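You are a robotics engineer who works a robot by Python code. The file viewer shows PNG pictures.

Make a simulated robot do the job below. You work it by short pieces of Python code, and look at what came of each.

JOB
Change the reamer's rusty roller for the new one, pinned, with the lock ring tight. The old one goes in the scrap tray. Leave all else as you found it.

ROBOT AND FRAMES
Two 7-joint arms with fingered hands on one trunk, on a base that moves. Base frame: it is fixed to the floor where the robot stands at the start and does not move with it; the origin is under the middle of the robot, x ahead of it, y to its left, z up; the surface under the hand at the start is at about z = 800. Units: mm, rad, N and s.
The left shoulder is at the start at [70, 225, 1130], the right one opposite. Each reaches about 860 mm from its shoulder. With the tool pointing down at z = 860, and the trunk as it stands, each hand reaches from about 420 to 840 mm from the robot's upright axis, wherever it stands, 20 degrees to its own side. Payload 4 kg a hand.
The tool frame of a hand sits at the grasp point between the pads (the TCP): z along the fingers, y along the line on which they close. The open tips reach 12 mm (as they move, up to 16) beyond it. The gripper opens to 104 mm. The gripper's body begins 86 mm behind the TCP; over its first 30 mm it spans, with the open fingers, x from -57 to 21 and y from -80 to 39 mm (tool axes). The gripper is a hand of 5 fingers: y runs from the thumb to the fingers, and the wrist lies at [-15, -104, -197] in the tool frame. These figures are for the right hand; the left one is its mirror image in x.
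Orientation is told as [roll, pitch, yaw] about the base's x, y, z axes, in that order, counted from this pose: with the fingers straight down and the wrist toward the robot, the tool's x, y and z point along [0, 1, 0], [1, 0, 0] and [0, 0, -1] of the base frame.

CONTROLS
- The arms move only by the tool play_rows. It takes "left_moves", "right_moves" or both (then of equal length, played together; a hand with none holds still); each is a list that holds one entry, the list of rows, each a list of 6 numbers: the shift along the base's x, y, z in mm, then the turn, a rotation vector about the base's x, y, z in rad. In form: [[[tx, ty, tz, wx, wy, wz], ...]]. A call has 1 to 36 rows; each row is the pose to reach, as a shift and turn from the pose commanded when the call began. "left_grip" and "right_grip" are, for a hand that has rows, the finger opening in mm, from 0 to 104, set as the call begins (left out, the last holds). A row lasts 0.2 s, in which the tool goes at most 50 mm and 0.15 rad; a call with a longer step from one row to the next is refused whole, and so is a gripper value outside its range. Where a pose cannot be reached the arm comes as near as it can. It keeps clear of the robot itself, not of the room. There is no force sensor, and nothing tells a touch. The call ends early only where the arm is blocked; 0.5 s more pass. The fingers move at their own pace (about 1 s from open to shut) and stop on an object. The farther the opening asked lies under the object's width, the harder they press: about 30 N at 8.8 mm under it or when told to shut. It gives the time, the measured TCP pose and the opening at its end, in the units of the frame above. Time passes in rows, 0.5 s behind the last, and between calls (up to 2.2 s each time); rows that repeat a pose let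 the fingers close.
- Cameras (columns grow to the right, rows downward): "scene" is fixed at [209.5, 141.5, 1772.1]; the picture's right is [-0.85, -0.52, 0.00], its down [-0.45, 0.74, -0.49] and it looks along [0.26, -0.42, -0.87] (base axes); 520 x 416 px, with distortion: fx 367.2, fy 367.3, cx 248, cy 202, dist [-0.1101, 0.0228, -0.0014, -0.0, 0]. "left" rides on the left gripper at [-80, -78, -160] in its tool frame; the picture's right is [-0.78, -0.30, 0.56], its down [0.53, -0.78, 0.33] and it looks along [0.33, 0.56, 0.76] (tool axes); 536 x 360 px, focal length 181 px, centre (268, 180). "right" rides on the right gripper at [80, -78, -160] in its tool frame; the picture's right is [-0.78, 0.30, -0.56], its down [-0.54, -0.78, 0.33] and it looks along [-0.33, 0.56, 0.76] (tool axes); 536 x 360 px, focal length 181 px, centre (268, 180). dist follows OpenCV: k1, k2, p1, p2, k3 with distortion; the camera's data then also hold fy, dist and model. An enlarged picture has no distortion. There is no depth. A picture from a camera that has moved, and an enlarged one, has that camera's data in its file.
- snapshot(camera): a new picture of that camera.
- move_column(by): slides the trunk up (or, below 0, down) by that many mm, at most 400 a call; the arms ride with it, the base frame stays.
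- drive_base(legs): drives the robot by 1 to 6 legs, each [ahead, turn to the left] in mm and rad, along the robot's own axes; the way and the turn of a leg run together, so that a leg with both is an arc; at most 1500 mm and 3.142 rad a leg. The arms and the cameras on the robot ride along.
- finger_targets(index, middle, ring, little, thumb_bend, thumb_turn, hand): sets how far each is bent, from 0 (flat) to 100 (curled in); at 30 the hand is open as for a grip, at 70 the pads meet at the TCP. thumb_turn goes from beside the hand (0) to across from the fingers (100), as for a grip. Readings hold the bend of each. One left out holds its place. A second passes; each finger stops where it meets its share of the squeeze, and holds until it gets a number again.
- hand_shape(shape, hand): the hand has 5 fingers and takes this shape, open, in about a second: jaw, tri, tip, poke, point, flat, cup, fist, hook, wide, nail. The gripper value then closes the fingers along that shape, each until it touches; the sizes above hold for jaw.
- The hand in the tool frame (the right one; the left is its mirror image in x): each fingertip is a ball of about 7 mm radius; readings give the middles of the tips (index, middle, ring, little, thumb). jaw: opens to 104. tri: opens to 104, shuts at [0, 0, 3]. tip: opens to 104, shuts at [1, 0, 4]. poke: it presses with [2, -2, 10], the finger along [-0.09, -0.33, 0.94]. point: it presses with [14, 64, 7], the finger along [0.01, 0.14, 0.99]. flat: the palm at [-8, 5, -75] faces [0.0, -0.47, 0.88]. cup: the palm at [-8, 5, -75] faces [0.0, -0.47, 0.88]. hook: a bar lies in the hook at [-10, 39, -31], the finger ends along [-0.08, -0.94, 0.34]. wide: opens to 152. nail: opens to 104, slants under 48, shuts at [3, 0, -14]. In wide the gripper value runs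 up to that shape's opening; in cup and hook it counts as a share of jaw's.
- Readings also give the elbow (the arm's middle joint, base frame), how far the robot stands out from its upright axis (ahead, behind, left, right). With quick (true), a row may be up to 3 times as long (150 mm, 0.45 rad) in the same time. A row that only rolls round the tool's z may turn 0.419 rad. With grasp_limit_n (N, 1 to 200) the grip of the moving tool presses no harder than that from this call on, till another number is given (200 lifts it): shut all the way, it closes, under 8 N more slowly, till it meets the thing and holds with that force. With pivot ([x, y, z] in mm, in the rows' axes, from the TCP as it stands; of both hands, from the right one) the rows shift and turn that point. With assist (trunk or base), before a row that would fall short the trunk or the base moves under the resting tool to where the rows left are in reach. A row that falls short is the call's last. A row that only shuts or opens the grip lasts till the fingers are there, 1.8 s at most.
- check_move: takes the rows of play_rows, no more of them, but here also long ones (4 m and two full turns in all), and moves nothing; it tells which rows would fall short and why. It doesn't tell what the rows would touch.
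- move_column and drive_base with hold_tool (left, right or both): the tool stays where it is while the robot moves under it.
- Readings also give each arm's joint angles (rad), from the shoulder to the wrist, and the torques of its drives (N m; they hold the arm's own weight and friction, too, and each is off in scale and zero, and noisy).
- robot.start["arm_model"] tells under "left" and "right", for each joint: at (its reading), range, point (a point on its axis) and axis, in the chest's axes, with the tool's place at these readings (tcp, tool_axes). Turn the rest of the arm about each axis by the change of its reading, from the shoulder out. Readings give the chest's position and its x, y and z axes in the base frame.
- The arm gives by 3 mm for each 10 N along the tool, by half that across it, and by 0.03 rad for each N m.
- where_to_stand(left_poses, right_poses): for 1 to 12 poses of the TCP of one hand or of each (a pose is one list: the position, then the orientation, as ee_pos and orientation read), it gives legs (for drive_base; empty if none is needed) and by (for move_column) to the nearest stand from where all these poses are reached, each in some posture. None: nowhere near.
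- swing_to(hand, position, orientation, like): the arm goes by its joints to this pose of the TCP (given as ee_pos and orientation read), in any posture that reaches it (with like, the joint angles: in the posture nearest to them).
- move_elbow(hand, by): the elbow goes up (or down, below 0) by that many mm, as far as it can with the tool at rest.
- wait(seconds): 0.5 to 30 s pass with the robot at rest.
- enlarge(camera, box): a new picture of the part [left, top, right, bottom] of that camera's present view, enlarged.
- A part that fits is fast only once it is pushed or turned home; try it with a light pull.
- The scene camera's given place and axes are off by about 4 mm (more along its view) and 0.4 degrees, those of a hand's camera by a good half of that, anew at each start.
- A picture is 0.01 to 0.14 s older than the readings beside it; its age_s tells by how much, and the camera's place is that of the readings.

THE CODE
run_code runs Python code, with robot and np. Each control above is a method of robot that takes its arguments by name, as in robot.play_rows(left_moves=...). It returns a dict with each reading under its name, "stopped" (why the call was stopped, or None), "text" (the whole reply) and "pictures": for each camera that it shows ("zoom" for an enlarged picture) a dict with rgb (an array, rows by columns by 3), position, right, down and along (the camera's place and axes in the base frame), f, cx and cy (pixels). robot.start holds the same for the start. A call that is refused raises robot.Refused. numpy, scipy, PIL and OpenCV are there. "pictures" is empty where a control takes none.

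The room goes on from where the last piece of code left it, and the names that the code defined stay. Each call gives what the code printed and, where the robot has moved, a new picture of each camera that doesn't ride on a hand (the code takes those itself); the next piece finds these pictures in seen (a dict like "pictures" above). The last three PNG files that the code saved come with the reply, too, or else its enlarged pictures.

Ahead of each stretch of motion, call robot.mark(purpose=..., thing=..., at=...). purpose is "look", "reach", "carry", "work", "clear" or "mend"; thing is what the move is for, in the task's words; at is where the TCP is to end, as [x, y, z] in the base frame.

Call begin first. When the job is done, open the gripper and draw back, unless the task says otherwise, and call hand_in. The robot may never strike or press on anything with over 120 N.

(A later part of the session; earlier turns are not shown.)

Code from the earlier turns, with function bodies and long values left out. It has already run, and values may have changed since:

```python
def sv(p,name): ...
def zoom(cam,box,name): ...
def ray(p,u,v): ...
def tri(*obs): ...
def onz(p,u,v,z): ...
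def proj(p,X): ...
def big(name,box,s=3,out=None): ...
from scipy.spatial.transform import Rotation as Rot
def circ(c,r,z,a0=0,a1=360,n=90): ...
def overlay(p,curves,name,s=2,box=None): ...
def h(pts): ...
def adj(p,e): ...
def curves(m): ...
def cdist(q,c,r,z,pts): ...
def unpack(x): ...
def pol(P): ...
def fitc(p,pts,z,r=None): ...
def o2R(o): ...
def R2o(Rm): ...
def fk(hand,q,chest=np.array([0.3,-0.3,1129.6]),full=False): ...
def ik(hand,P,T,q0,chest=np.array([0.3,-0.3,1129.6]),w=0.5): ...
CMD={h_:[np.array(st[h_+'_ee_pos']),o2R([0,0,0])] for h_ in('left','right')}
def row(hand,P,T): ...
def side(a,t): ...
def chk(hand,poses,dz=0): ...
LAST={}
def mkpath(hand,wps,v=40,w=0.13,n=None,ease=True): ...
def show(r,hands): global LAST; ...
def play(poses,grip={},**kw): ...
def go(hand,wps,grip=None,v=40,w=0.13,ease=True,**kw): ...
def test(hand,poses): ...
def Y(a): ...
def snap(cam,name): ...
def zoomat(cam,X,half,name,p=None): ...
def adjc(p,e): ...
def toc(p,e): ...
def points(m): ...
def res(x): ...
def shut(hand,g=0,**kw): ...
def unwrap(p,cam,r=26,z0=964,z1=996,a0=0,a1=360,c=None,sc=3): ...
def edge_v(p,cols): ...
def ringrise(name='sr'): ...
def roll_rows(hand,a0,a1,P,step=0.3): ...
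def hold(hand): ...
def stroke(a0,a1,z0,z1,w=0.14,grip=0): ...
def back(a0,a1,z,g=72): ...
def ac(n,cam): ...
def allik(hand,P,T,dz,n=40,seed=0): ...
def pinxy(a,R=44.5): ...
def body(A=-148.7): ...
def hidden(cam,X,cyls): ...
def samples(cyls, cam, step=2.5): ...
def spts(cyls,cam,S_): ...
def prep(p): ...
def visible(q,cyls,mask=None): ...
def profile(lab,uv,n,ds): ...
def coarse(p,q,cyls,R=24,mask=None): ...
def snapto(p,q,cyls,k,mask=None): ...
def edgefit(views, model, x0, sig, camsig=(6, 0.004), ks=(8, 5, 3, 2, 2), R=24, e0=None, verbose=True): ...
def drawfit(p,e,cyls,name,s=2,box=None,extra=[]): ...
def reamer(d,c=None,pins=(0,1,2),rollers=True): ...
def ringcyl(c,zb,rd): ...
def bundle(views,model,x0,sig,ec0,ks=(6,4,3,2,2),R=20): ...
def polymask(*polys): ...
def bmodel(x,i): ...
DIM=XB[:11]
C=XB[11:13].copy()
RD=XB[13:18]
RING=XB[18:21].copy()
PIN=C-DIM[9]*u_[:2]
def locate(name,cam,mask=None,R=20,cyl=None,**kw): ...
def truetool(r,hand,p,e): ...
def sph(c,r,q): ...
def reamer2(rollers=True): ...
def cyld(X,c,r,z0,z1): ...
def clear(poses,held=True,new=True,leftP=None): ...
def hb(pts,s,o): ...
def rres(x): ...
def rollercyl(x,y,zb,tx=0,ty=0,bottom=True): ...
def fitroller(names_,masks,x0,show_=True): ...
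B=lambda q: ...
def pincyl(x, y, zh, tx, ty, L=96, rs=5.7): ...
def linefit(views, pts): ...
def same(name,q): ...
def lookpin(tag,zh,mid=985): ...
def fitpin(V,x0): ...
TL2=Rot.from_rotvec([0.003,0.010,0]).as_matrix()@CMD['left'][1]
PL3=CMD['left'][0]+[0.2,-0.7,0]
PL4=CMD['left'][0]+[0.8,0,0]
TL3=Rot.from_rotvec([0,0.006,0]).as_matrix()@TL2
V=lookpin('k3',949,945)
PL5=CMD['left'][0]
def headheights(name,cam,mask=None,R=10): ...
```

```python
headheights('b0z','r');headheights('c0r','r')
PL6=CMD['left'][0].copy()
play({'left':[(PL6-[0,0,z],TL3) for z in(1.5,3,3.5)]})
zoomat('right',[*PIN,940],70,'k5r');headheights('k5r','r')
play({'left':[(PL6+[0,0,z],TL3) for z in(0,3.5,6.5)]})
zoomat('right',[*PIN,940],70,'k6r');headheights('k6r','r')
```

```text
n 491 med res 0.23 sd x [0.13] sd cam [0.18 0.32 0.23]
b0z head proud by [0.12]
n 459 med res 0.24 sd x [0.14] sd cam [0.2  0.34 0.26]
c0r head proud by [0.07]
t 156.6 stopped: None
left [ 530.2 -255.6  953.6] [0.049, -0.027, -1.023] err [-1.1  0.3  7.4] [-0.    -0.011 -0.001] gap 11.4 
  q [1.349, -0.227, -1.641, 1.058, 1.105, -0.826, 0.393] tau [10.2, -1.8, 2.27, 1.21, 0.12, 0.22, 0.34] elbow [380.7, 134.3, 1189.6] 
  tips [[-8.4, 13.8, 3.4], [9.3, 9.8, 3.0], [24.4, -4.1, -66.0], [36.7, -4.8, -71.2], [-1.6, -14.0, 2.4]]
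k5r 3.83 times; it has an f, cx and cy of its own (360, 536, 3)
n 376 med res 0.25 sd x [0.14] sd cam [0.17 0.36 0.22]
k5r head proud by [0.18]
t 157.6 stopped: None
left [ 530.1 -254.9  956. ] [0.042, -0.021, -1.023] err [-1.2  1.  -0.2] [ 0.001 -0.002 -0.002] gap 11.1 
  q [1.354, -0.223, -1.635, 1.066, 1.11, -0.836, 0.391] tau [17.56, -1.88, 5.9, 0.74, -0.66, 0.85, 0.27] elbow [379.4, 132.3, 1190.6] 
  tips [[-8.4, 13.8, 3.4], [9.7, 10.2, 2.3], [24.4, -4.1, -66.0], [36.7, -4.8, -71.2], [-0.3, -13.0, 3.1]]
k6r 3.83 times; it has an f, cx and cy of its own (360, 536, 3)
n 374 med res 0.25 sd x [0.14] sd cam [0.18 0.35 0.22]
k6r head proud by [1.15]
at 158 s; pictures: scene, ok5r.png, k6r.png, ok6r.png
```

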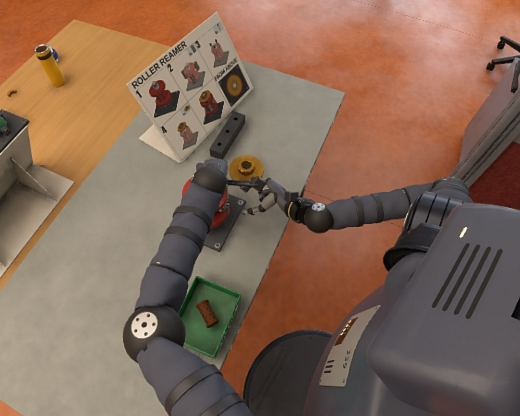

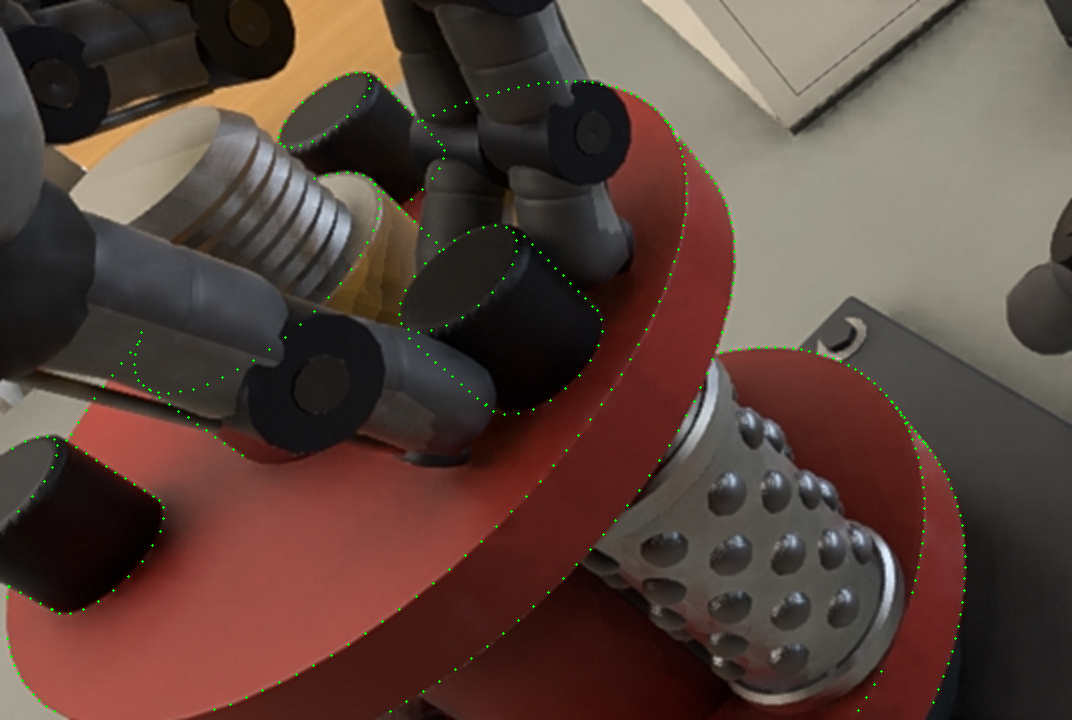

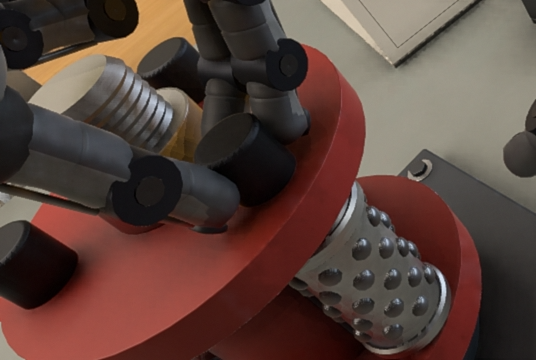

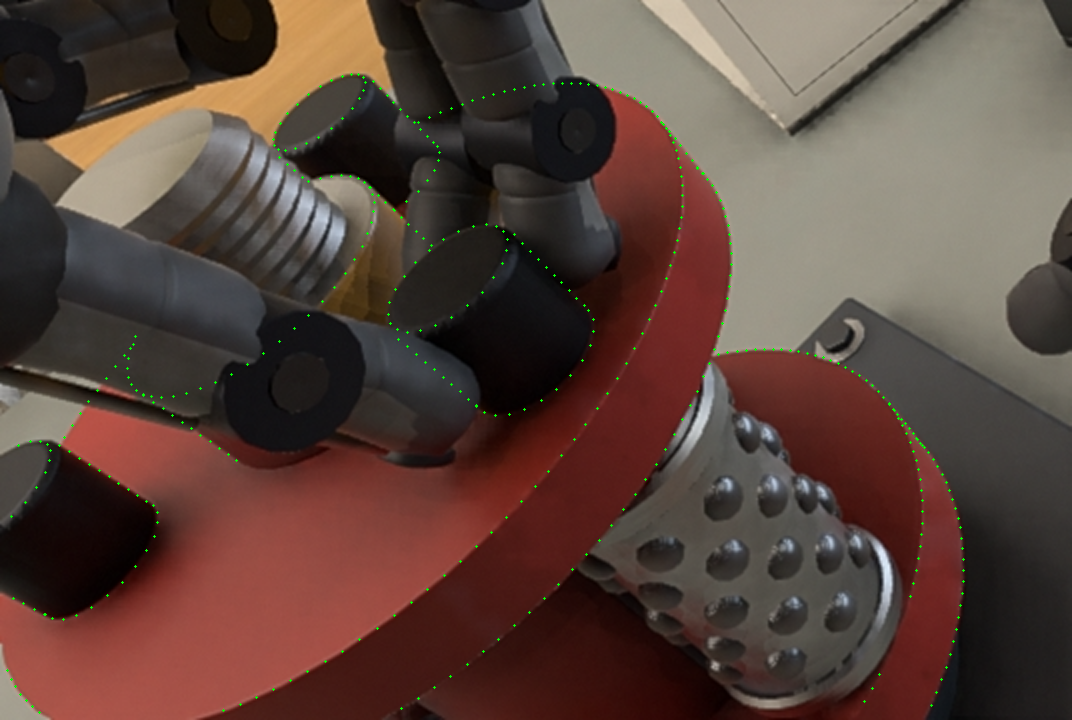

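```python
play({'left':[(PL6+[0,0,z],TL3) for z in(3,1)]})
HL=np.array([626.5,8.3,1281.3])
robot.mark(purpose='clear',thing='pin of the new roller',at=[*map(float,HL)])
P0=CMD['left'][0].copy()
lp=mkpath('left',[(P0+[0,0,45],TL3),([548,-215,1100],Y(-0.85)),(HL,Y(0))],v=42);t=test('left',lp);print(t)
shut('left',46)
play({'left':lp})
zoomat('right',[*PIN,925],80,'k7r');headheights('k7r','r');zoom('scene',[175,165,240,235],'s4')
```

```text
t 158.2 stopped: None
left [ 530.5 -256.7  953.3] [0.046, -0.021, -1.022] err [-0.8 -0.8  2.6] [ 0.003 -0.005 -0.   ] gap 11.2 
  q [1.349, -0.227, -1.637, 1.059, 1.105, -0.833, 0.393] tau [14.13, -2.28, 4.33, 1.11, -0.34, 0.69, 0.29] elbow [377.5, 131.9, 1188.2] 
  tips [[-9.1, 13.4, 3.8], [9.7, 10.2, 2.3], [24.4, -4.1, -66.0], [36.7, -4.8, -71.2], [0.3, -14.6, 2.8]]
every row is in reach
t 160.3 stopped: None
left [ 530.5 -256.5  951.9] [0.045, -0.02, -1.023] err [-0.8 -0.6  1.2] [ 0.003 -0.004 -0.001] gap 42.3 
  q [1.349, -0.225, -1.637, 1.059, 1.107, -0.833, 0.391] tau [14.48, -2.3, 4.02, 1.48, 0.09, 0.39, 0.34] elbow [378.5, 128.4, 1186.2] 
  tips [[-9.0, 29.7, 3.8], [8.4, 29.6, 4.1], [24.5, -7.2, -56.5], [36.7, -7.6, -61.9], [0.2, -30.4, 2.8]]
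t 163.8 stopped: None
left [ 626.3    7.6 1281. ] [-0.002, 0.005, -0.002] err [-0.2 -0.7 -0.3] [-0.002  0.005 -0.002] gap 45.7 
  q [1.953, 0.22, -1.457, 1.255, 1.312, -1.541, 1.023] tau [16.36, 0.2, 5.14, -1.03, -0.58, 0.57, 0.3] elbow [371.1, 276.0, 1381.8] 
  tips [[-9.0, 29.7, 3.8], [8.4, 29.6, 4.1], [25.5, -7.3, -55.3], [36.7, -7.6, -61.9], [0.2, -30.4, 2.8]]
k7r 3.35 times; it has an f, cx and cy of its own (360, 536, 3)
n 486 med res 0.23 sd x [0.13] sd cam [0.15 0.29 0.21]
k7r head proud by [0.26]
s4 5.93 times; it has an f, cx and cy of its own (417, 520, 3)
at 164 s; pictures: scene, k7r.png, ok7r.png, s4.png
```

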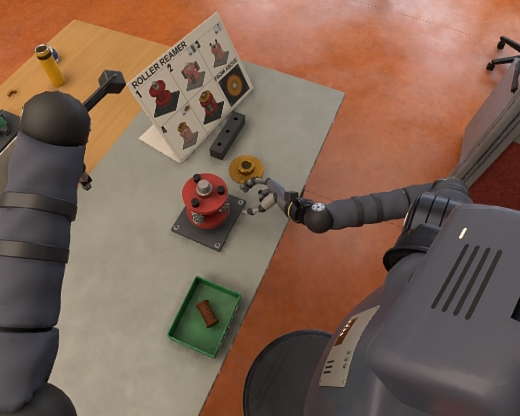

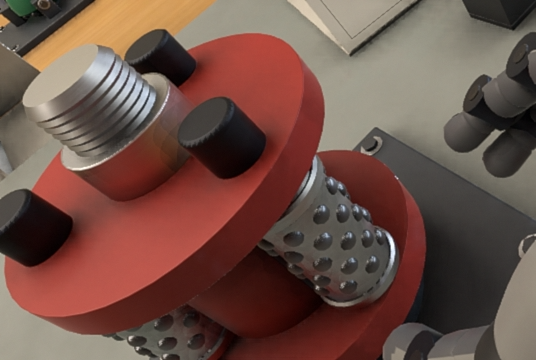

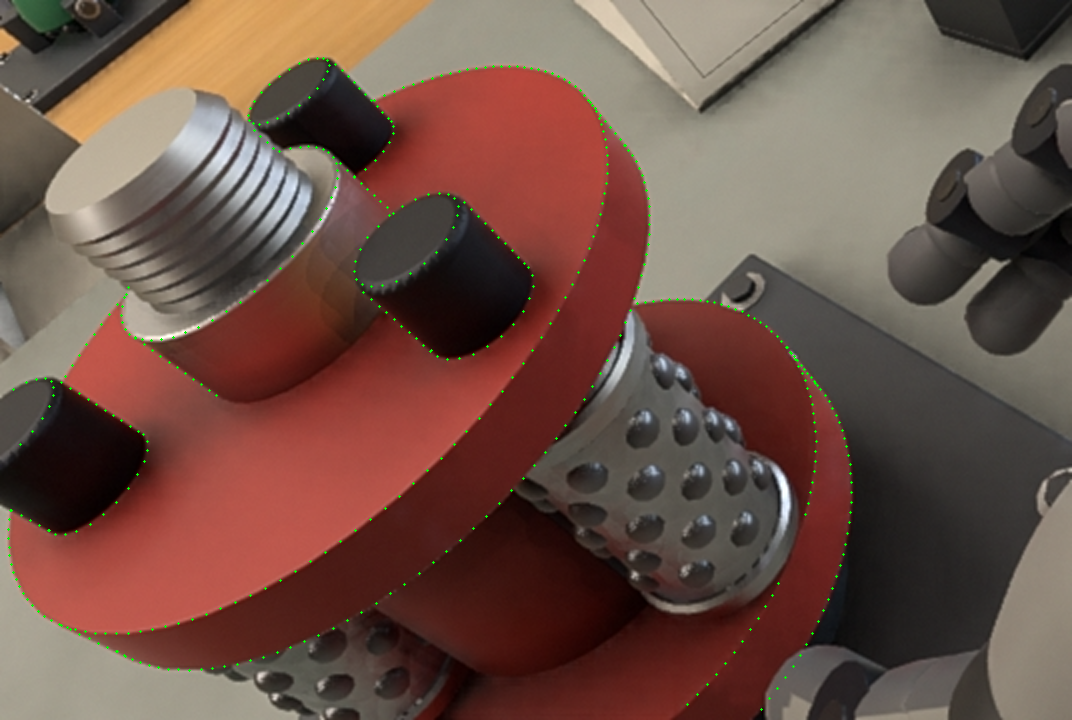

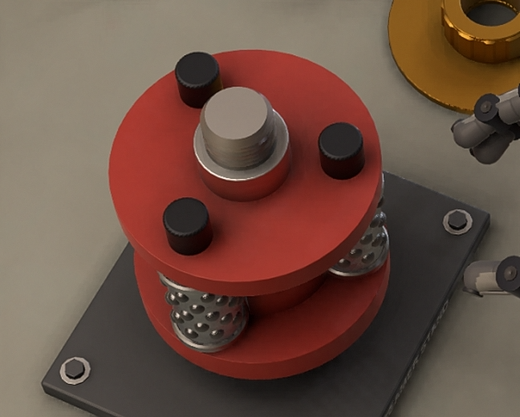

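```python
ch0=np.array([.3,-.3,1129.6]);ch=ch0+[0,0,130]
q=np.array([-0.94,2.1,0.29,1.6,1.89,-0.23,0.06])
qa=np.array([-1.13,2.45,1.0,1.16,2.6,-1.43,-1.6])
qn=np.array(LAST['right_joint angles'])
for yaw in(1.0,1.6):
  for like in([-0.94,2.1,0.4,1.4,2.2,-0.6,-1.0],[-1.05,2.15,0.7,1.3,2.3,-0.7,-1.1]):
    q1,e=ik('right',np.r_[RING[:2],985],Y(yaw),np.array(like),ch,w=0.5);print(yaw,q1.round(2),round(e,2))
    ps=[fk('right',qn+(q1-qn)*u,ch) for u in np.linspace(0,1,21)]
    print([p[0].round().tolist() for p in ps[::3]]);print(clear(ps,held=False,new=False))
```

```text
1.0 [-1.13  2.11  0.55  1.22  2.8  -0.87 -1.48] 0.01
[[474.0, -291.0, 903.0], [416.0, -402.0, 810.0], [353.0, -495.0, 785.0], [321.0, -552.0, 810.0], [336.0, -571.0, 855.0], [396.0, -552.0, 904.0], [489.0, -495.0, 951.0]]
{'reamer': (34, 0, 0), 'stud': (74, 0, 0), 'plate': (40, 1, 2), 'pin': (378, 0, 22), 'table': (-30, 6, 1), 'rim': (191, 0, 15), 'left': (401, 0, 22), 'ring': (39, 2, 3)}
1.0 [-1.13  2.11  0.55  1.22  2.8  -0.87 -1.48] 0.0
[[474.0, -291.0, 903.0], [416.0, -402.0, 810.0], [353.0, -495.0, 785.0], [321.0, -552.0, 810.0], [336.0, -571.0, 855.0], [396.0, -552.0, 904.0], [489.0, -495.0, 951.0]]
{'reamer': (34, 0, 0), 'stud': (74, 0, 0), 'plate': (40, 1, 2), 'pin': (378, 0, 22), 'table': (-30, 6, 1), 'rim': (191, 0, 15), 'left': (401, 0, 22), 'ring': (39, 2, 3)}
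1.6 [-1.13  2.25  0.47  1.11  2.84 -1.17 -1.98] 27.49
[[474.0, -291.0, 903.0], [406.0, -421.0, 801.0], [326.0, -531.0, 782.0], [283.0, -598.0, 821.0], [296.0, -617.0, 877.0], [362.0, -589.0, 927.0], [466.0, -512.0, 966.0]]
{'reamer': (34, 0, 0), 'stud': (74, 0, 0), 'plate': (39, 1, 2), 'pin': (378, 0, 22), 'table': (-35, 6, 0), 'rim': (191, 0, 15), 'left': (401, 0, 22), 'ring': (38, 2, 3)}
1.6 [-1.13  2.25  0.47  1.11  2.84 -1.17 -1.98] 27.49
[[474.0, -291.0, 903.0], [406.0, -421.0, 801.0], [326.0, -531.0, 782.0], [283.0, -598.0, 821.0], [296.0, -617.0, 877.0], [362.0, -589.0, 927.0], [466.0, -512.0, 966.0]]
{'reamer': (34, 0, 0), 'stud': (74, 0, 0), 'plate': (39, 1, 2), 'pin': (378, 0, 22), 'table': (-35, 6, 0), 'rim': (191, 0, 15), 'left': (401, 0, 22), 'ring': (38, 2, 3)}
at 164 s; pictures: none, as the robot has not moved
```

```python
def chk2(hand,poses,dz=0):
    rows=[row(hand,np.array(P,float)-[0,0,dz],T) for P,T in poses]
    return robot.check_move(**{hand+'_moves':[rows]})['text'].split('\n')[0][:260]
for dz in(0,-65,-130):
  for yw in(0.6,1.2,1.6):
    base=[([478,-345,925+dz*0],side(48,52)),([545,-425,880],Y(yw*0.6)),([*RING[:2],850],Y(yw)),([*RING[:2],820],Y(yw)),([*RING[:2],900],Y(yw)),([565,-330,1020],Y((yw+1.9)/2)),([*C,1010],Y(1.9))]
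    print(dz,yw,chk2('right',base+[([*C,990],Y(a)) for a in np.arange(1.9,-1.6,-.25)],dz))
```

```text
0 0.6 every row is in reach
0 1.2 every row is in reach
0 1.6 right hand would fall short: row 4 (row 4: the arm is stretched; short by 8.0 mm and 0.0 rad; another posture of the arm reaches the last pose; with assist the robot looks for a place from which the rows are in reach)
-65 0.6 every row is in reach
-65 1.2 every row is in reach
-65 1.6 every row is in reach
-130 0.6 every row is in reach
-130 1.2 every row is in reach
-130 1.6 every row is in reach
at 164 s; pictures: scene
```

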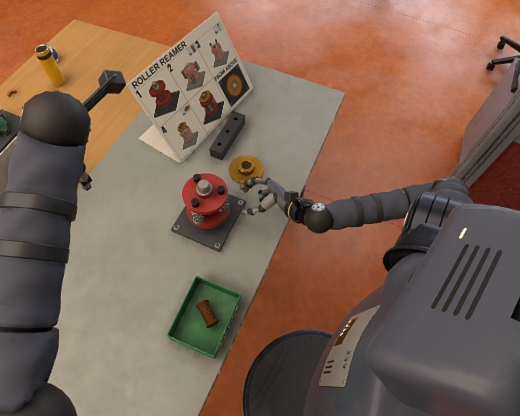

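```python
yw=1.2
base=[([478,-345,925],side(48,52)),([545,-425,880],Y(yw*0.6)),([*RING[:2],850],Y(yw)),([*RING[:2],820],Y(yw)),([*RING[:2],900],Y(yw)),([565,-330,1020],Y((yw+1.9)/2))]
print(chk2('right',base+[([*C,1000],Y(a)) for a in np.arange(1.9,3.6,.2)]))
print(chk2('right',base+[([*C,990],Y(a)) for a in np.arange(1.9,-3.2,-.2)]))
for hi,lo in((2.3,-1.5),(2.5,-1.7),(2.7,-1.5)):
    seq=list(np.linspace(hi,lo,9))+list(np.linspace(lo,hi,9))[1:]
    print(hi,lo,chk2('right',base+[([*C,985],Y(a)) for a in seq]))
```

```text
right hand would fall short: row 9, 10, 11, 12, 13, 14, 15 (row 9: the arm would meet the robot's body; short by 0.0 mm and 1.815 rad; another posture of the arm reaches the last pose; with assist the robot looks for a place from which the rows are in reach)
right hand would fall short: row 30, 31, 32 (row 30: joint 3, 7 at its end (1 is at the shoulder); short by 3.0 mm and 0.122 rad; another posture of the arm reaches the last pose; with assist the robot looks for a place from which the rows are in reach)
2.3 -1.5 right hand would fall short: row 7, 8, 23 (row 7: the arm would meet the robot's body; short by 33.0 mm and 1.815 rad; another posture of the arm reaches the last pose; with assist the robot looks for a place from which the rows are in reach)
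2.5 -1.7 right hand would fall short: row 7, 8, 23 (row 7: the arm would meet the robot's body; short by 31.0 mm and 1.693 rad; another posture of the arm reaches the last pose; with assist the robot looks for a place from which the rows are in reach)
2.7 -1.5 right hand would fall short: row 7, 8, 9, 22 (row 7: the arm would meet the robot's body; short by 30.0 mm and 1.588 rad; another posture of the arm reaches the last pose; with assist the robot looks for a place from which the rows are in reach)
at 164 s; pictures: scene
```

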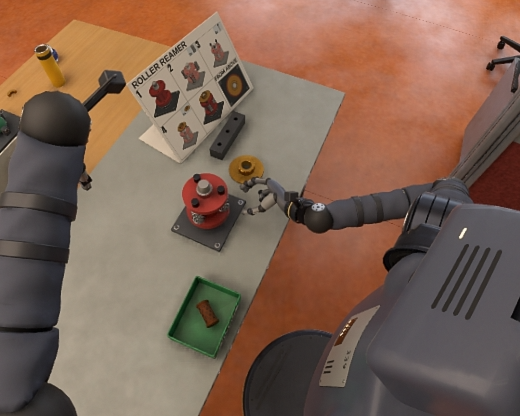

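```python
wp=[([474,-350,922],side(52,52)),([535,-422,900],Y(0.55)),([*RING[:2],862],Y(1.2))]
pp=mkpath('right',wp,v=40,w=.14);t=test('right',pp+[([*RING[:2],821],Y(1.2))]);cl=clear(pp,held=False,new=False);print(len(pp),t,cl)
if t.startswith('every') and min(v[0] for v in cl.values())>18:
    robot.mark(purpose='reach',thing='lock ring',at=[*map(float,RING[:2].round(1)),821])
    play({'right':pp},{'right':72},grasp_limit_n=200)
    zoomat('right',[*RING[:2],812],75,'m0')
    cy=ringcyl(RING[:2],RING[2],RD)
    pr,er=locate('m0','r',polymask([(270,360),(270,270),(400,240),(440,150),(536,90),(536,360)]),cyl=cy,camsig=(2,.002));Pr,Tr=truetool(LAST,'right',pr,er);print(er.round(4),Pr.round(1),(Pr-CMD['right'][0]).round(1));drawfit(pr,er,cy,'o1')
```

```text
20 every row is in reach {'reamer': (40, 0, 0), 'stud': (80, 0, 0), 'plate': (59, 19, 3), 'pin': (379, 0, 22), 'table': (50, 19, 2), 'rim': (202, 0, 15), 'left': (399, 3, 22), 'ring': (22, 19, 2)}
t 168.3 stopped: None
right [ 558.9 -437.3  862.5] [0.001, -0.006, 1.205] err [-0.6  0.6  0.5] [ 0.006 -0.001  0.005] gap 72.9 
  q [0.801, 0.88, -0.735, 0.867, 1.759, -1.332, -1.515] tau [14.05, 7.61, 4.88, 2.52, 0.52, -0.06, -0.07] elbow [241.4, -470.0, 1117.9] 
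  tips [[9.7, 43.3, 4.4], [-9.3, 43.3, 5.2], [-25.2, -7.1, -55.6], [-37.2, -9.4, -60.2], [-0.3, -43.5, 2.7]]
m0 3.57 times; it has an f, cx and cy of its own (360, 536, 3)
n 198 med res 0.27 sd x [1.] sd cam [0.35 0.41 0.31]
[-0.3169  0.6047 -0.4869 -0.     -0.0006  0.0001] [ 558.7 -436.7  862.1] [-0.9  1.2  0.1]
at 168 s; pictures: scene, m0.png, o1.png
```

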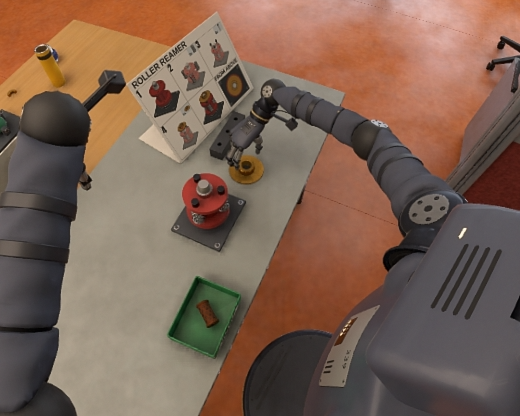

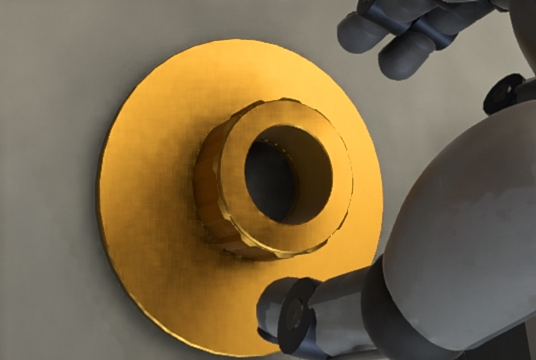

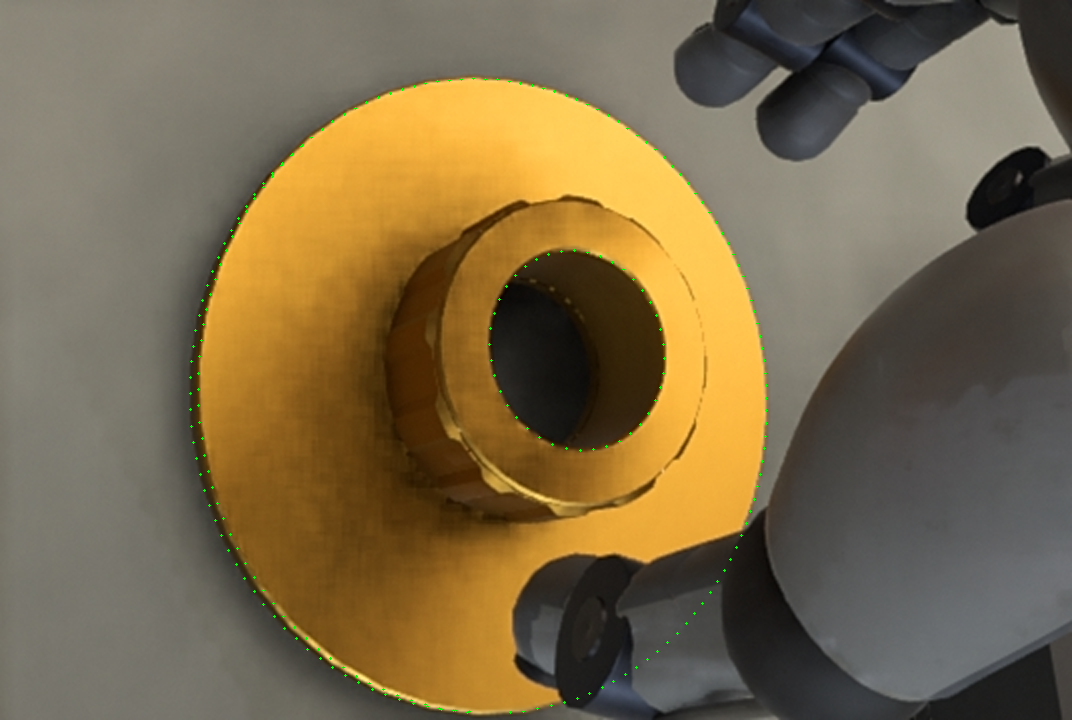

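```python
PG=np.r_[RING[:2]+[0.7,-1.0],821.5]
go('right',[(PG,Y(1.2))],v=16)
shut('right',0)
zoomat('right',[*RING[:2],812],85,'m1')
wp=[(PG+[0,2,60],Y(1.2)),([561,-405,975],Y(1.45)),([564,-320,1024],Y(1.75)),([*C,1016],Y(1.9))]
pp=mkpath('right',wp,v=35);t=test('right',pp)
ringpts=circ([0,0],56,-22,n=36);print(t,len(pp),min(min(cyld(P+ringpts,C,61,800,960).min(),cyld(P+ringpts,C,16,800,982).min()) for P,T in pp))
```

```text
t 169.4 stopped: None
right [ 560.3 -438.7  821.5] [0.001, -0.005, 1.203] err [0.1 0.2 0. ] [ 0.005 -0.001  0.003] gap 72.9 
  q [0.801, 0.813, -0.777, 0.724, 1.78, -1.288, -1.623] tau [13.49, 7.99, 4.5, 3.02, 0.51, -0.05, -0.03] elbow [250.5, -453.8, 1104.0] 
  tips [[9.7, 43.3, 4.4], [-9.3, 43.3, 5.2], [-25.2, -7.1, -55.6], [-37.2, -9.4, -60.2], [-0.3, -43.5, 2.7]]
t 171.9 stopped: None
right [ 560.  -439.5  820.9] [0.002, -0.003, 1.203] err [-0.2 -0.6 -0.6] [0.004 0.001 0.003] gap 37.5 
  q [0.806, 0.81, -0.777, 0.716, 1.777, -1.29, -1.627] tau [15.54, 8.28, 4.95, 3.17, 0.67, 0.36, -0.11] elbow [251.0, -454.7, 1104.1] 
  tips [[10.0, 28.9, 4.2], [-7.8, 28.6, 3.5], [-25.0, -7.0, -62.2], [-36.2, -7.6, -67.2], [1.7, -27.8, 3.2]]
m1 3.15 times; it has an f, cx and cy of its own (360, 536, 3)
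every row is in reach 11 19.50764730865069
at 172 s; pictures: scene, m1.png
```

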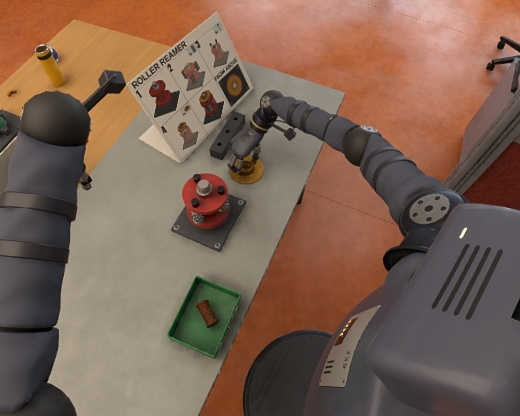

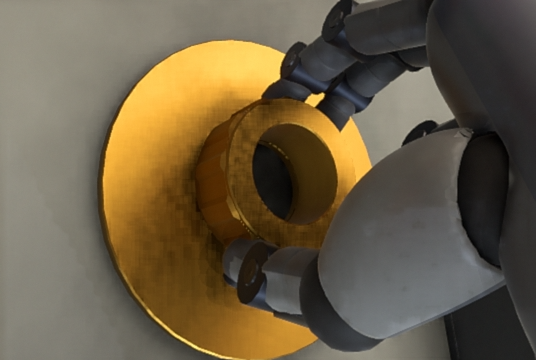

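```python
robot.mark(purpose='carry',thing='lock ring',at=[*map(float,C.round(1)),993])
play({'right':pp})
def ringt(x,y,zb,tx=0,ty=0):
    r,th,rk,hk,rbo=RD
    def part(rr,z0,z1,fl):
        m=(z0+z1)/2;return (x+tx*m,y+ty*m,rr,zb+z0,zb+z1,fl,tx,ty)
    return [part(r,0,th,'tb'),part(25.5,th,hk-1,''),part(rbo,hk-.5,hk,'tx')]
def lookring(tag,zb):
    zoomat('right',[*C,zb-10],100,tag+'r');zoom('scene',[170,158,242,232],tag+'s');zoomat('left',[*C,zb-20],55,tag+'l')
    V=[]
    for n,cam in((tag+'r','r'),(tag+'s','s'),(tag+'l','l')):
        cy=reamer(DIM)+[(*C,60,zb-2,zb+8,''),(*C,45,zb,zb+200,'')]
        p,e=locate(n,cam,None,cyl=cy,R=10 if cam!='s' else 0,camsig=(2,.002) if cam!='s' else (.1,.0001),verbose=False);print(n,e.round(3));V.append(adj(p,e))
    occ=[(*C,30,zb+35,zb+200,'')]
    best=None
    for dx in np.arange(-5,5.1,1):
      for dy in np.arange(-5,5.1,1):
        for dz in np.arange(-3,3.1,1.5):
            cy=ringt(C[0]+dx,C[1]+dy,zb+dz);sc=0
            for q in V:
                S_,uv,n=visible(q,cy)
                if len(uv):sc+=np.minimum(profile(prep(q),uv,n,np.array([-1.,0,1])).max(1),8).sum()
            if best is None or sc>best[0]:best=(sc,dx,dy,dz)
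    x,e=edgefit([(q,None) for q in V],lambda x,i:ringt(*x),[C[0]+best[1],C[1]+best[2],zb+best[3],0,0],[3,3,3,.04,.04],camsig=(.2,.0004),R=0,ks=(5,4,3,2,2))
    print('ring off',(x[:2]-C).round(2),'bottom',x[2].round(2),'tilt',x[3:].round(3))
    for j,q in enumerate(V):drawfit(q,e[j],ringt(*x)+reamer(DIM),'o%d'%j)
    return x
xg=lookring('n0',994)
```

```text
t 175.1 stopped: None
right [ 567.1 -235.2 1014.9] [-0.004, 0.001, 1.894] err [ 1.4  0.5 -1.1] [ 0.    -0.004 -0.006] gap 37.1 
  q [1.114, 0.656, -0.86, 1.182, 1.726, -1.737, -1.428] tau [19.74, 2.47, 7.9, 3.82, 1.27, 0.11, 0.01] elbow [318.3, -415.0, 1153.9] 
  tips [[7.8, 28.9, 3.7], [-9.8, 29.2, 3.8], [-24.9, -3.5, -66.5], [-37.1, -3.8, -71.5], [1.7, -27.8, 3.2]]
n0r 2.68 times; it has an f, cx and cy of its own (360, 536, 3)
n0s 5.60 times; it has an f, cx and cy of its own (417, 520, 3)
n0l 4.87 times; it has an f, cx and cy of its own (360, 536, 3)
n0r [-2.354  0.049 -1.511  0.001 -0.001  0.   ]
n0s [-0.075  0.042 -0.036  0.     0.    -0.   ]
n0l [ 0.479  0.275 -0.59  -0.001  0.001  0.   ]
n 544 med res 0.26 sd x [0.17 0.17 0.25 0.   0.  ] sd cam [0.16 0.16 0.19]
ring off [-0.01  1.7 ] bottom 994.61 tilt [-0.003  0.   ]
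at 175 s; pictures: scene, o0.png, o1.png, o2.png
```

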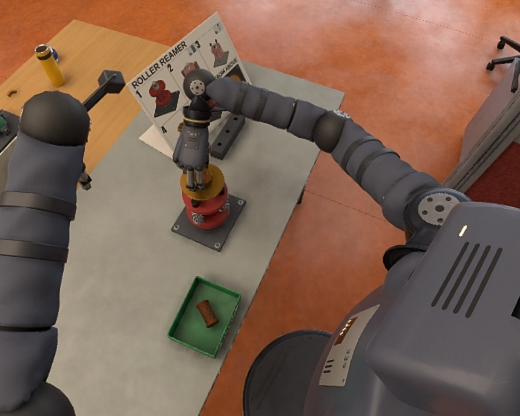

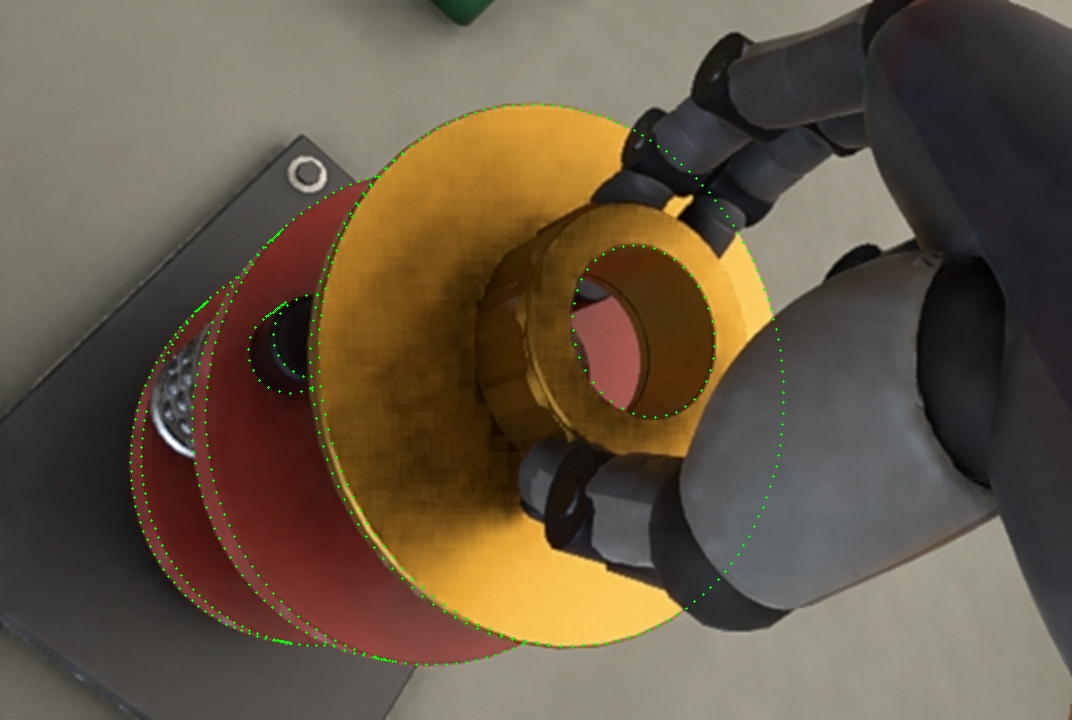

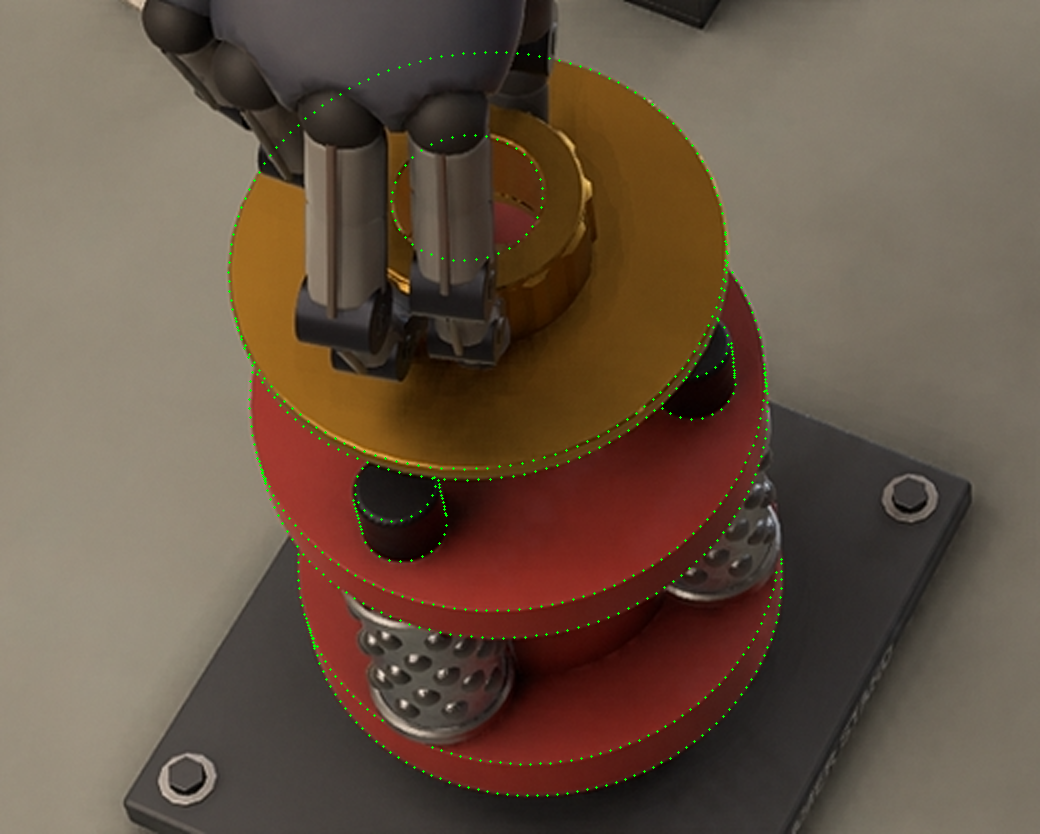

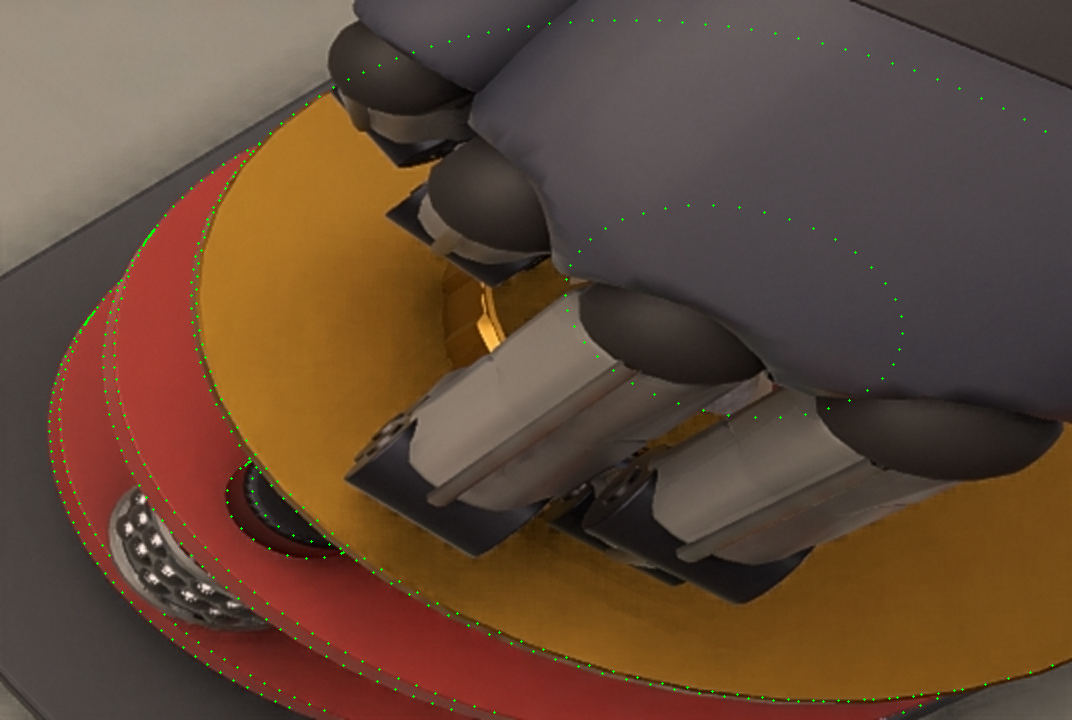

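```python
Cq=C+[0,-1.6]
play({'right':[(np.r_[Cq,z],Y(1.9)) for z in(1012,1007,1002,998,994.5,992,991)]})
ringrise();print(chk2('right',[([*C,988],Y(a)) for a in np.arange(1.9,-2.7,-.2)]))
```

```text
t 176.7 stopped: None
right [ 566.4 -236.5  992.1] [-0.004, 0.001, 1.894] err [0.7 0.8 1.1] [ 0.    -0.004 -0.006] gap 37.0 
  q [1.08, 0.649, -0.866, 1.161, 1.707, -1.707, -1.464] tau [18.42, 1.42, 6.96, 3.52, 1.15, 0.03, -0.09] elbow [316.1, -411.7, 1146.0] 
  tips [[8.7, 28.4, 4.3], [-7.4, 29.0, 4.2], [-24.9, -3.5, -66.5], [-37.1, -3.8, -71.5], [-0.1, -28.2, 2.8]]
sr 5.93 times; it has an f, cx and cy of its own (417, 520, 3)
ring rise 11.97 [11.5 11.8 12.  12.  11.8 11.8 12.1 12.2 12.4 12.3]
right hand would fall short: row 17, 18, 19, 20, 21, 22, 23 (row 17: joint 6, 7 at its end (1 is at the shoulder); short by 3.0 mm and 1.361 rad; another posture of the arm reaches the last pose; with assist the robot looks for a place from which the rows are
at 177 s; pictures: scene, sr.png
```

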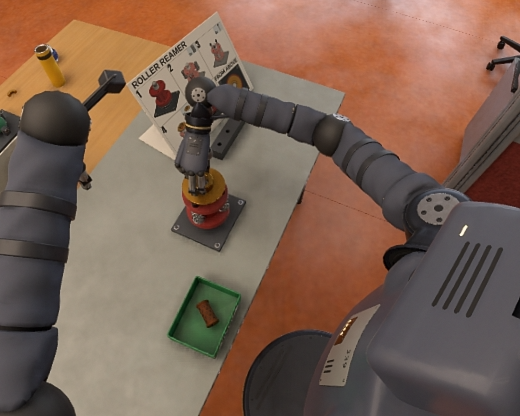

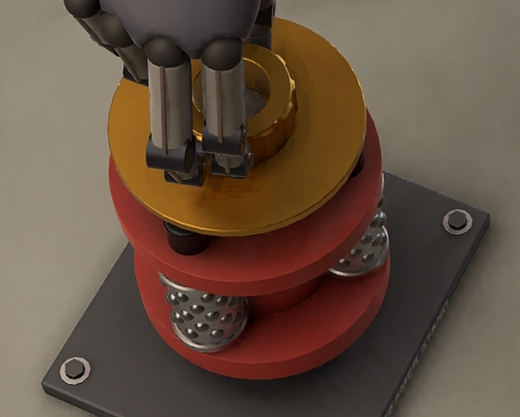

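```python
def strokerows(a0,a1,z0,z1,w=0.14,c0=None):
    n=int(np.ceil(abs(a1-a0)/w))+1;wt=np.ones(n);wt[0]=wt[-1]=.5;c0=C if c0 is None else c0
    return [(np.r_[c0+(C-c0)*min(1,2*u),z0+(z1-z0)*u],Y(a0+(a1-a0)*u)) for u in np.cumsum(wt)/wt.sum()]
for lo in(-1.0,-1.1,-1.2,-1.4,-1.8,-2.3):
    print(lo,chk2('right',strokerows(1.9,lo,991,989,c0=Cq)))
q=np.array(LAST['right_joint angles'])
for a in np.arange(1.9,-2.5,-.3):
    q,e=ik('right',np.r_[C,990],Y(a),q,ch,w=0.5);print(round(a,1),q.round(2),round(e,1))
```

```text
-1.0 every row is in reach
-1.1 every row is in reach
-1.2 every row is in reach
-1.4 right hand would fall short: row 24, 25 (row 24: joint 6, 7 at its end (1 is at the shoulder); short by 1.0 mm and 1.361 rad; another posture of the arm reaches the last pose; with assist the robot looks for a place from which the rows are in reach)
-1.8 right hand would fall short: row 24, 25, 26, 27, 28 (row 24: joint 6, 7 at its end (1 is at the shoulder); short by 2.0 mm and 1.361 rad; another posture of the arm reaches the last pose; with assist the robot looks for a place from which the rows are in reach
-2.3 right hand would fall short: row 23, 24, 25, 26, 27, 28, 29, 30, 31 (row 23: joint 6, 7 at its end (1 is at the shoulder); short by 1.0 mm and 1.431 rad; another posture of the arm reaches the last pose; with assist the robot looks for a place from which the r
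1.9 [ 1.08  0.65 -0.87  1.15  1.71 -1.71 -1.47] 0.0
1.6 [ 1.    0.73 -0.82  1.31  1.68 -1.53 -1.18] 0.0
1.3 [ 0.93  0.81 -0.79  1.47  1.59 -1.36 -0.86] 0.0
1.0 [ 0.87  0.87 -0.77  1.62  1.44 -1.22 -0.49] 0.0
0.7 [ 0.81  0.9  -0.75  1.75  1.21 -1.17 -0.09] 0.0
0.4 [ 0.77  0.88 -0.73  1.85  0.95 -1.22  0.31] 0.0
0.1 [ 0.75  0.83 -0.73  1.92  0.72 -1.37  0.66] 0.0
-0.2 [ 0.76  0.75 -0.75  1.93  0.54 -1.57  0.95] 0.0
-0.5 [ 0.78  0.65 -0.77  1.9   0.39 -1.78  1.19] 0.0
-0.8 [ 0.81  0.55 -0.78  1.83  0.28 -1.98  1.4 ] 0.0
-1.1 [ 1.18  0.63 -1.26  1.72  0.68 -1.99  1.97] 0.0
-1.4 [ 1.39  0.57 -1.53  1.59  0.96 -1.99  2.33] 0.0
-1.7 [ 1.49  0.5  -1.67  1.44  1.2  -1.99  2.6 ] 0.0
-2.0 [ 1.54  0.44 -1.76  1.28  1.41 -1.99  2.81] 0.0
-2.3 [ 1.72  0.32 -2.14  1.12  1.85 -1.82  2.98] 0.0
at 177 s; pictures: scene
```

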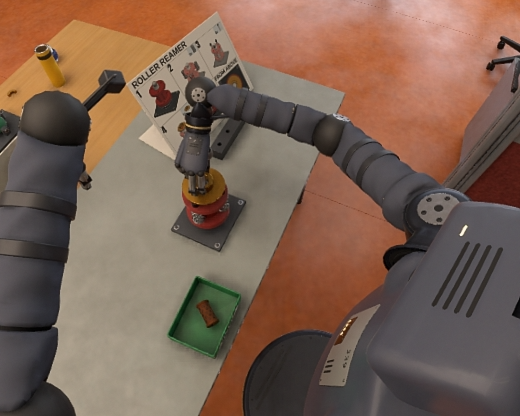

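```python
robot.mark(purpose='work',thing='lock ring',at=[*map(float,C.round(1)),989.5])
play({'right':strokerows(1.9,-1.1,991,989.7,c0=Cq)})
rise=ringrise();zoomat('right',[*C,980],85,'q1')
print(chk2('right',[([*C,989.7],Y(a)) for a in np.arange(-1.2,-2.7,-.14)]))
print(chk2('right',[([*C,989.7],Y(a)) for a in np.arange(-0.8,2.6,.3)]))
```

```text
t 181.7 stopped: None
right [ 565.4 -234.   991.4] [-0.002, -0.004, -1.098] err [-0.3  1.7  1.7] [-0.004 -0.     0.002] gap 36.3 
  q [1.134, 0.613, -1.206, 1.724, 0.627, -2.018, 1.936] tau [17.4, 2.72, 7.74, 2.3, -1.38, -1.09, -0.07] elbow [327.9, -398.7, 1145.9] 
  tips [[8.8, 28.2, 3.9], [-9.4, 29.2, 4.1], [-24.9, -3.5, -66.5], [-37.1, -3.8, -71.5], [0.0, -27.8, 3.0]]
sr 5.93 times; it has an f, cx and cy of its own (417, 520, 3)
ring rise 10.4 [10.1 10.3 10.4 10.4 10.3 10.3 10.6 10.4 10.8 10.8]
q1 3.13 times; it has an f, cx and cy of its own (360, 536, 3)
every row is in reach
right hand would fall short: row 11, 12 (row 11: joint 3, 7 at its end (1 is at the shoulder); short by 2.0 mm and 1.501 rad; another posture of the arm reaches the last pose; with assist the robot looks for a place from which the rows are in reach)
at 182 s; pictures: scene, sr.png, q1.png
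```

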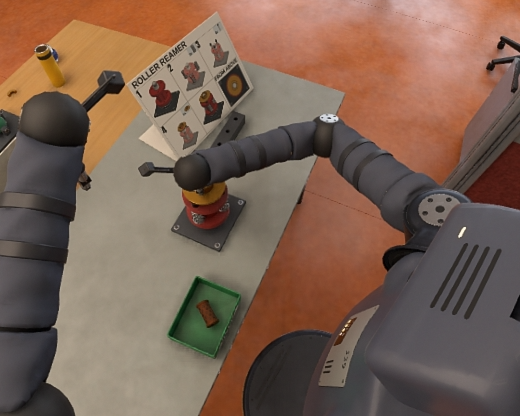

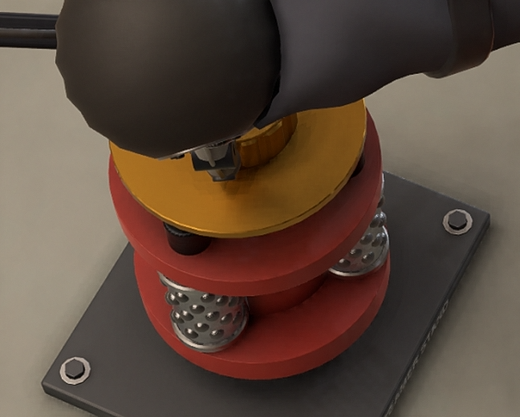

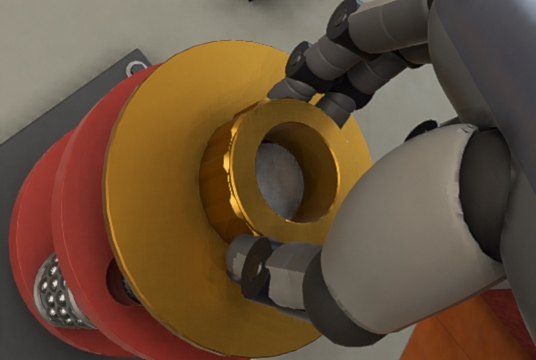

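```python
play({'right':strokerows(-1.1,-2.2,989.7,989.7)})
rise=ringrise()
def backrows(a0,a1,z):
    s=np.sign(a1-a0);P=np.array([*C,z]);n=int(np.ceil(abs(a1-a0-s*0.12)/0.32));wt=np.ones(n+1);wt[-1]=.5
    return hold('right')+[(P,Y(a0+s*0.12))]+[(P,Y(a0+s*0.12+(a1-a0-s*0.12)*u)) for u in np.cumsum(wt)/wt.sum()]
print(chk2('right',backrows(-2.2,1.9,991)+[(np.r_[C,990],Y(a)) for a in np.linspace(1.9,-2.2,19)[1:]]))
```

```text
t 184.0 stopped: None
right [ 568.  -235.1  991.5] [-0.001, 0.003, -2.202] err [2.3 0.6 1.8] [ 0.003 -0.001 -0.002] gap 35.4 
  q [1.545, 0.408, -1.758, 1.171, 1.506, -2.011, 2.948] tau [20.15, -0.04, 5.69, -1.0, -0.36, -2.12, 0.02] elbow [383.1, -340.9, 1248.9] 
  tips [[8.8, 28.2, 3.9], [-9.4, 29.2, 4.1], [-24.9, -3.5, -66.5], [-37.1, -3.8, -71.5], [-1.1, -28.5, 2.4]]
sr 5.93 times; it has an f, cx and cy of its own (417, 520, 3)
ring rise 9.95 [ 9.5  9.8  9.9 10.1 10.1  9.7  9.9 10.  10.5 10.4]
right hand would fall short: row 13, 14, 15, 16, 17, 18, 19, 20, 21 (row 13: joint 3, 7 at its end (1 is at the shoulder); short by 2.0 mm and 2.548 rad; another posture of the arm reaches the last pose; with assist the robot looks for a place from which the r
at 184 s; pictures: scene, sr.png
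```

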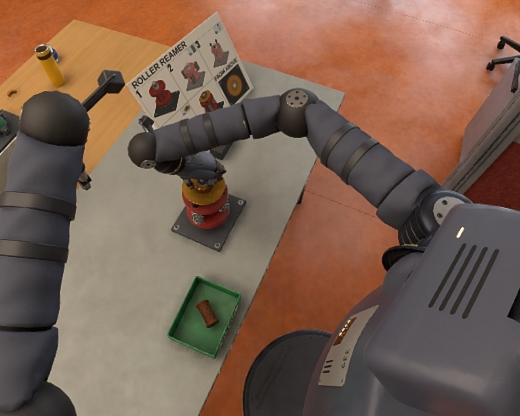

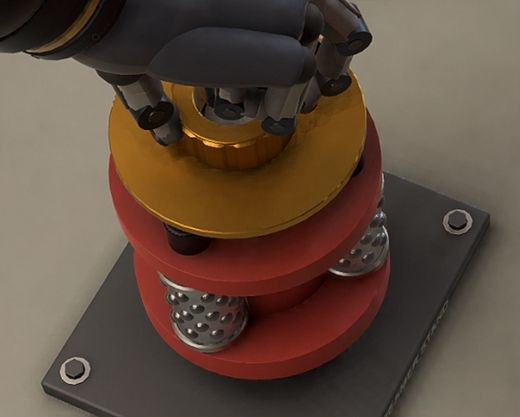

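```python
for hi in(0.6,0.9,1.1,1.3,1.5,1.7,1.9):
    b=backrows(-2.2,hi,991)
    print(hi,len(b),chk2('right',b)[:150],'|',chk2('right',b+[(np.r_[C,990],Y(a)) for a in np.linspace(hi,-2.2,19)[1:]])[:110])
print(chk2('right',strokerows(-2.2,1.9,991,991)))
```

```text
0.6 12 every row is in reach | every row is in reach
0.9 13 every row is in reach | every row is in reach
1.1 13 right hand would fall short: row 12, 13 (row 12: joint 3, 7 at its end (1 is at the shoulder); short by 1.0 mm and 2.758 rad; another posture of the a | right hand would fall short: row 12, 13, 14 (row 12: joint 3, 7 at its end (1 is at the shoulder); short by 1.
1.3 14 right hand would fall short: row 13, 14 (row 13: joint 3, 7 at its end (1 is at the shoulder); short by 3.0 mm and 2.548 rad; another posture of the a | right hand would fall short: row 13, 14, 15, 16 (row 13: joint 3, 7 at its end (1 is at the shoulder); short b
1.5 15 right hand would fall short: row 13, 14, 15 (row 13: joint 3, 7 at its end (1 is at the shoulder); short by 2.0 mm and 2.653 rad; another posture of t | right hand would fall short: row 13, 14, 15, 16, 17, 18 (row 13: joint 3, 7 at its end (1 is at the shoulder);
1.7 15 right hand would fall short: row 12, 13, 14, 15 (row 12: joint 3, 7 at its end (1 is at the shoulder); short by 1.0 mm and 2.775 rad; another posture  | right hand would fall short: row 12, 13, 14, 15, 16, 17, 18, 19 (row 12: joint 3, 7 at its end (1 is at the sh
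1.9 16 right hand would fall short: row 13, 14, 15, 16 (row 13: joint 3, 7 at its end (1 is at the shoulder); short by 2.0 mm and 2.548 rad; another posture  | right hand would fall short: row 13, 14, 15, 16, 17, 18, 19, 20, 21 (row 13: joint 3, 7 at its end (1 is at th
right hand would fall short: row 24, 25, 26, 27, 28, 29, 30, 31 (row 24: joint 3, 7 at its end (1 is at the shoulder); short by 2.0 mm and 2.705 rad; another posture of the arm reaches the last pose; with assist the robot looks for a place from which the rows
at 184 s; pictures: scene
```

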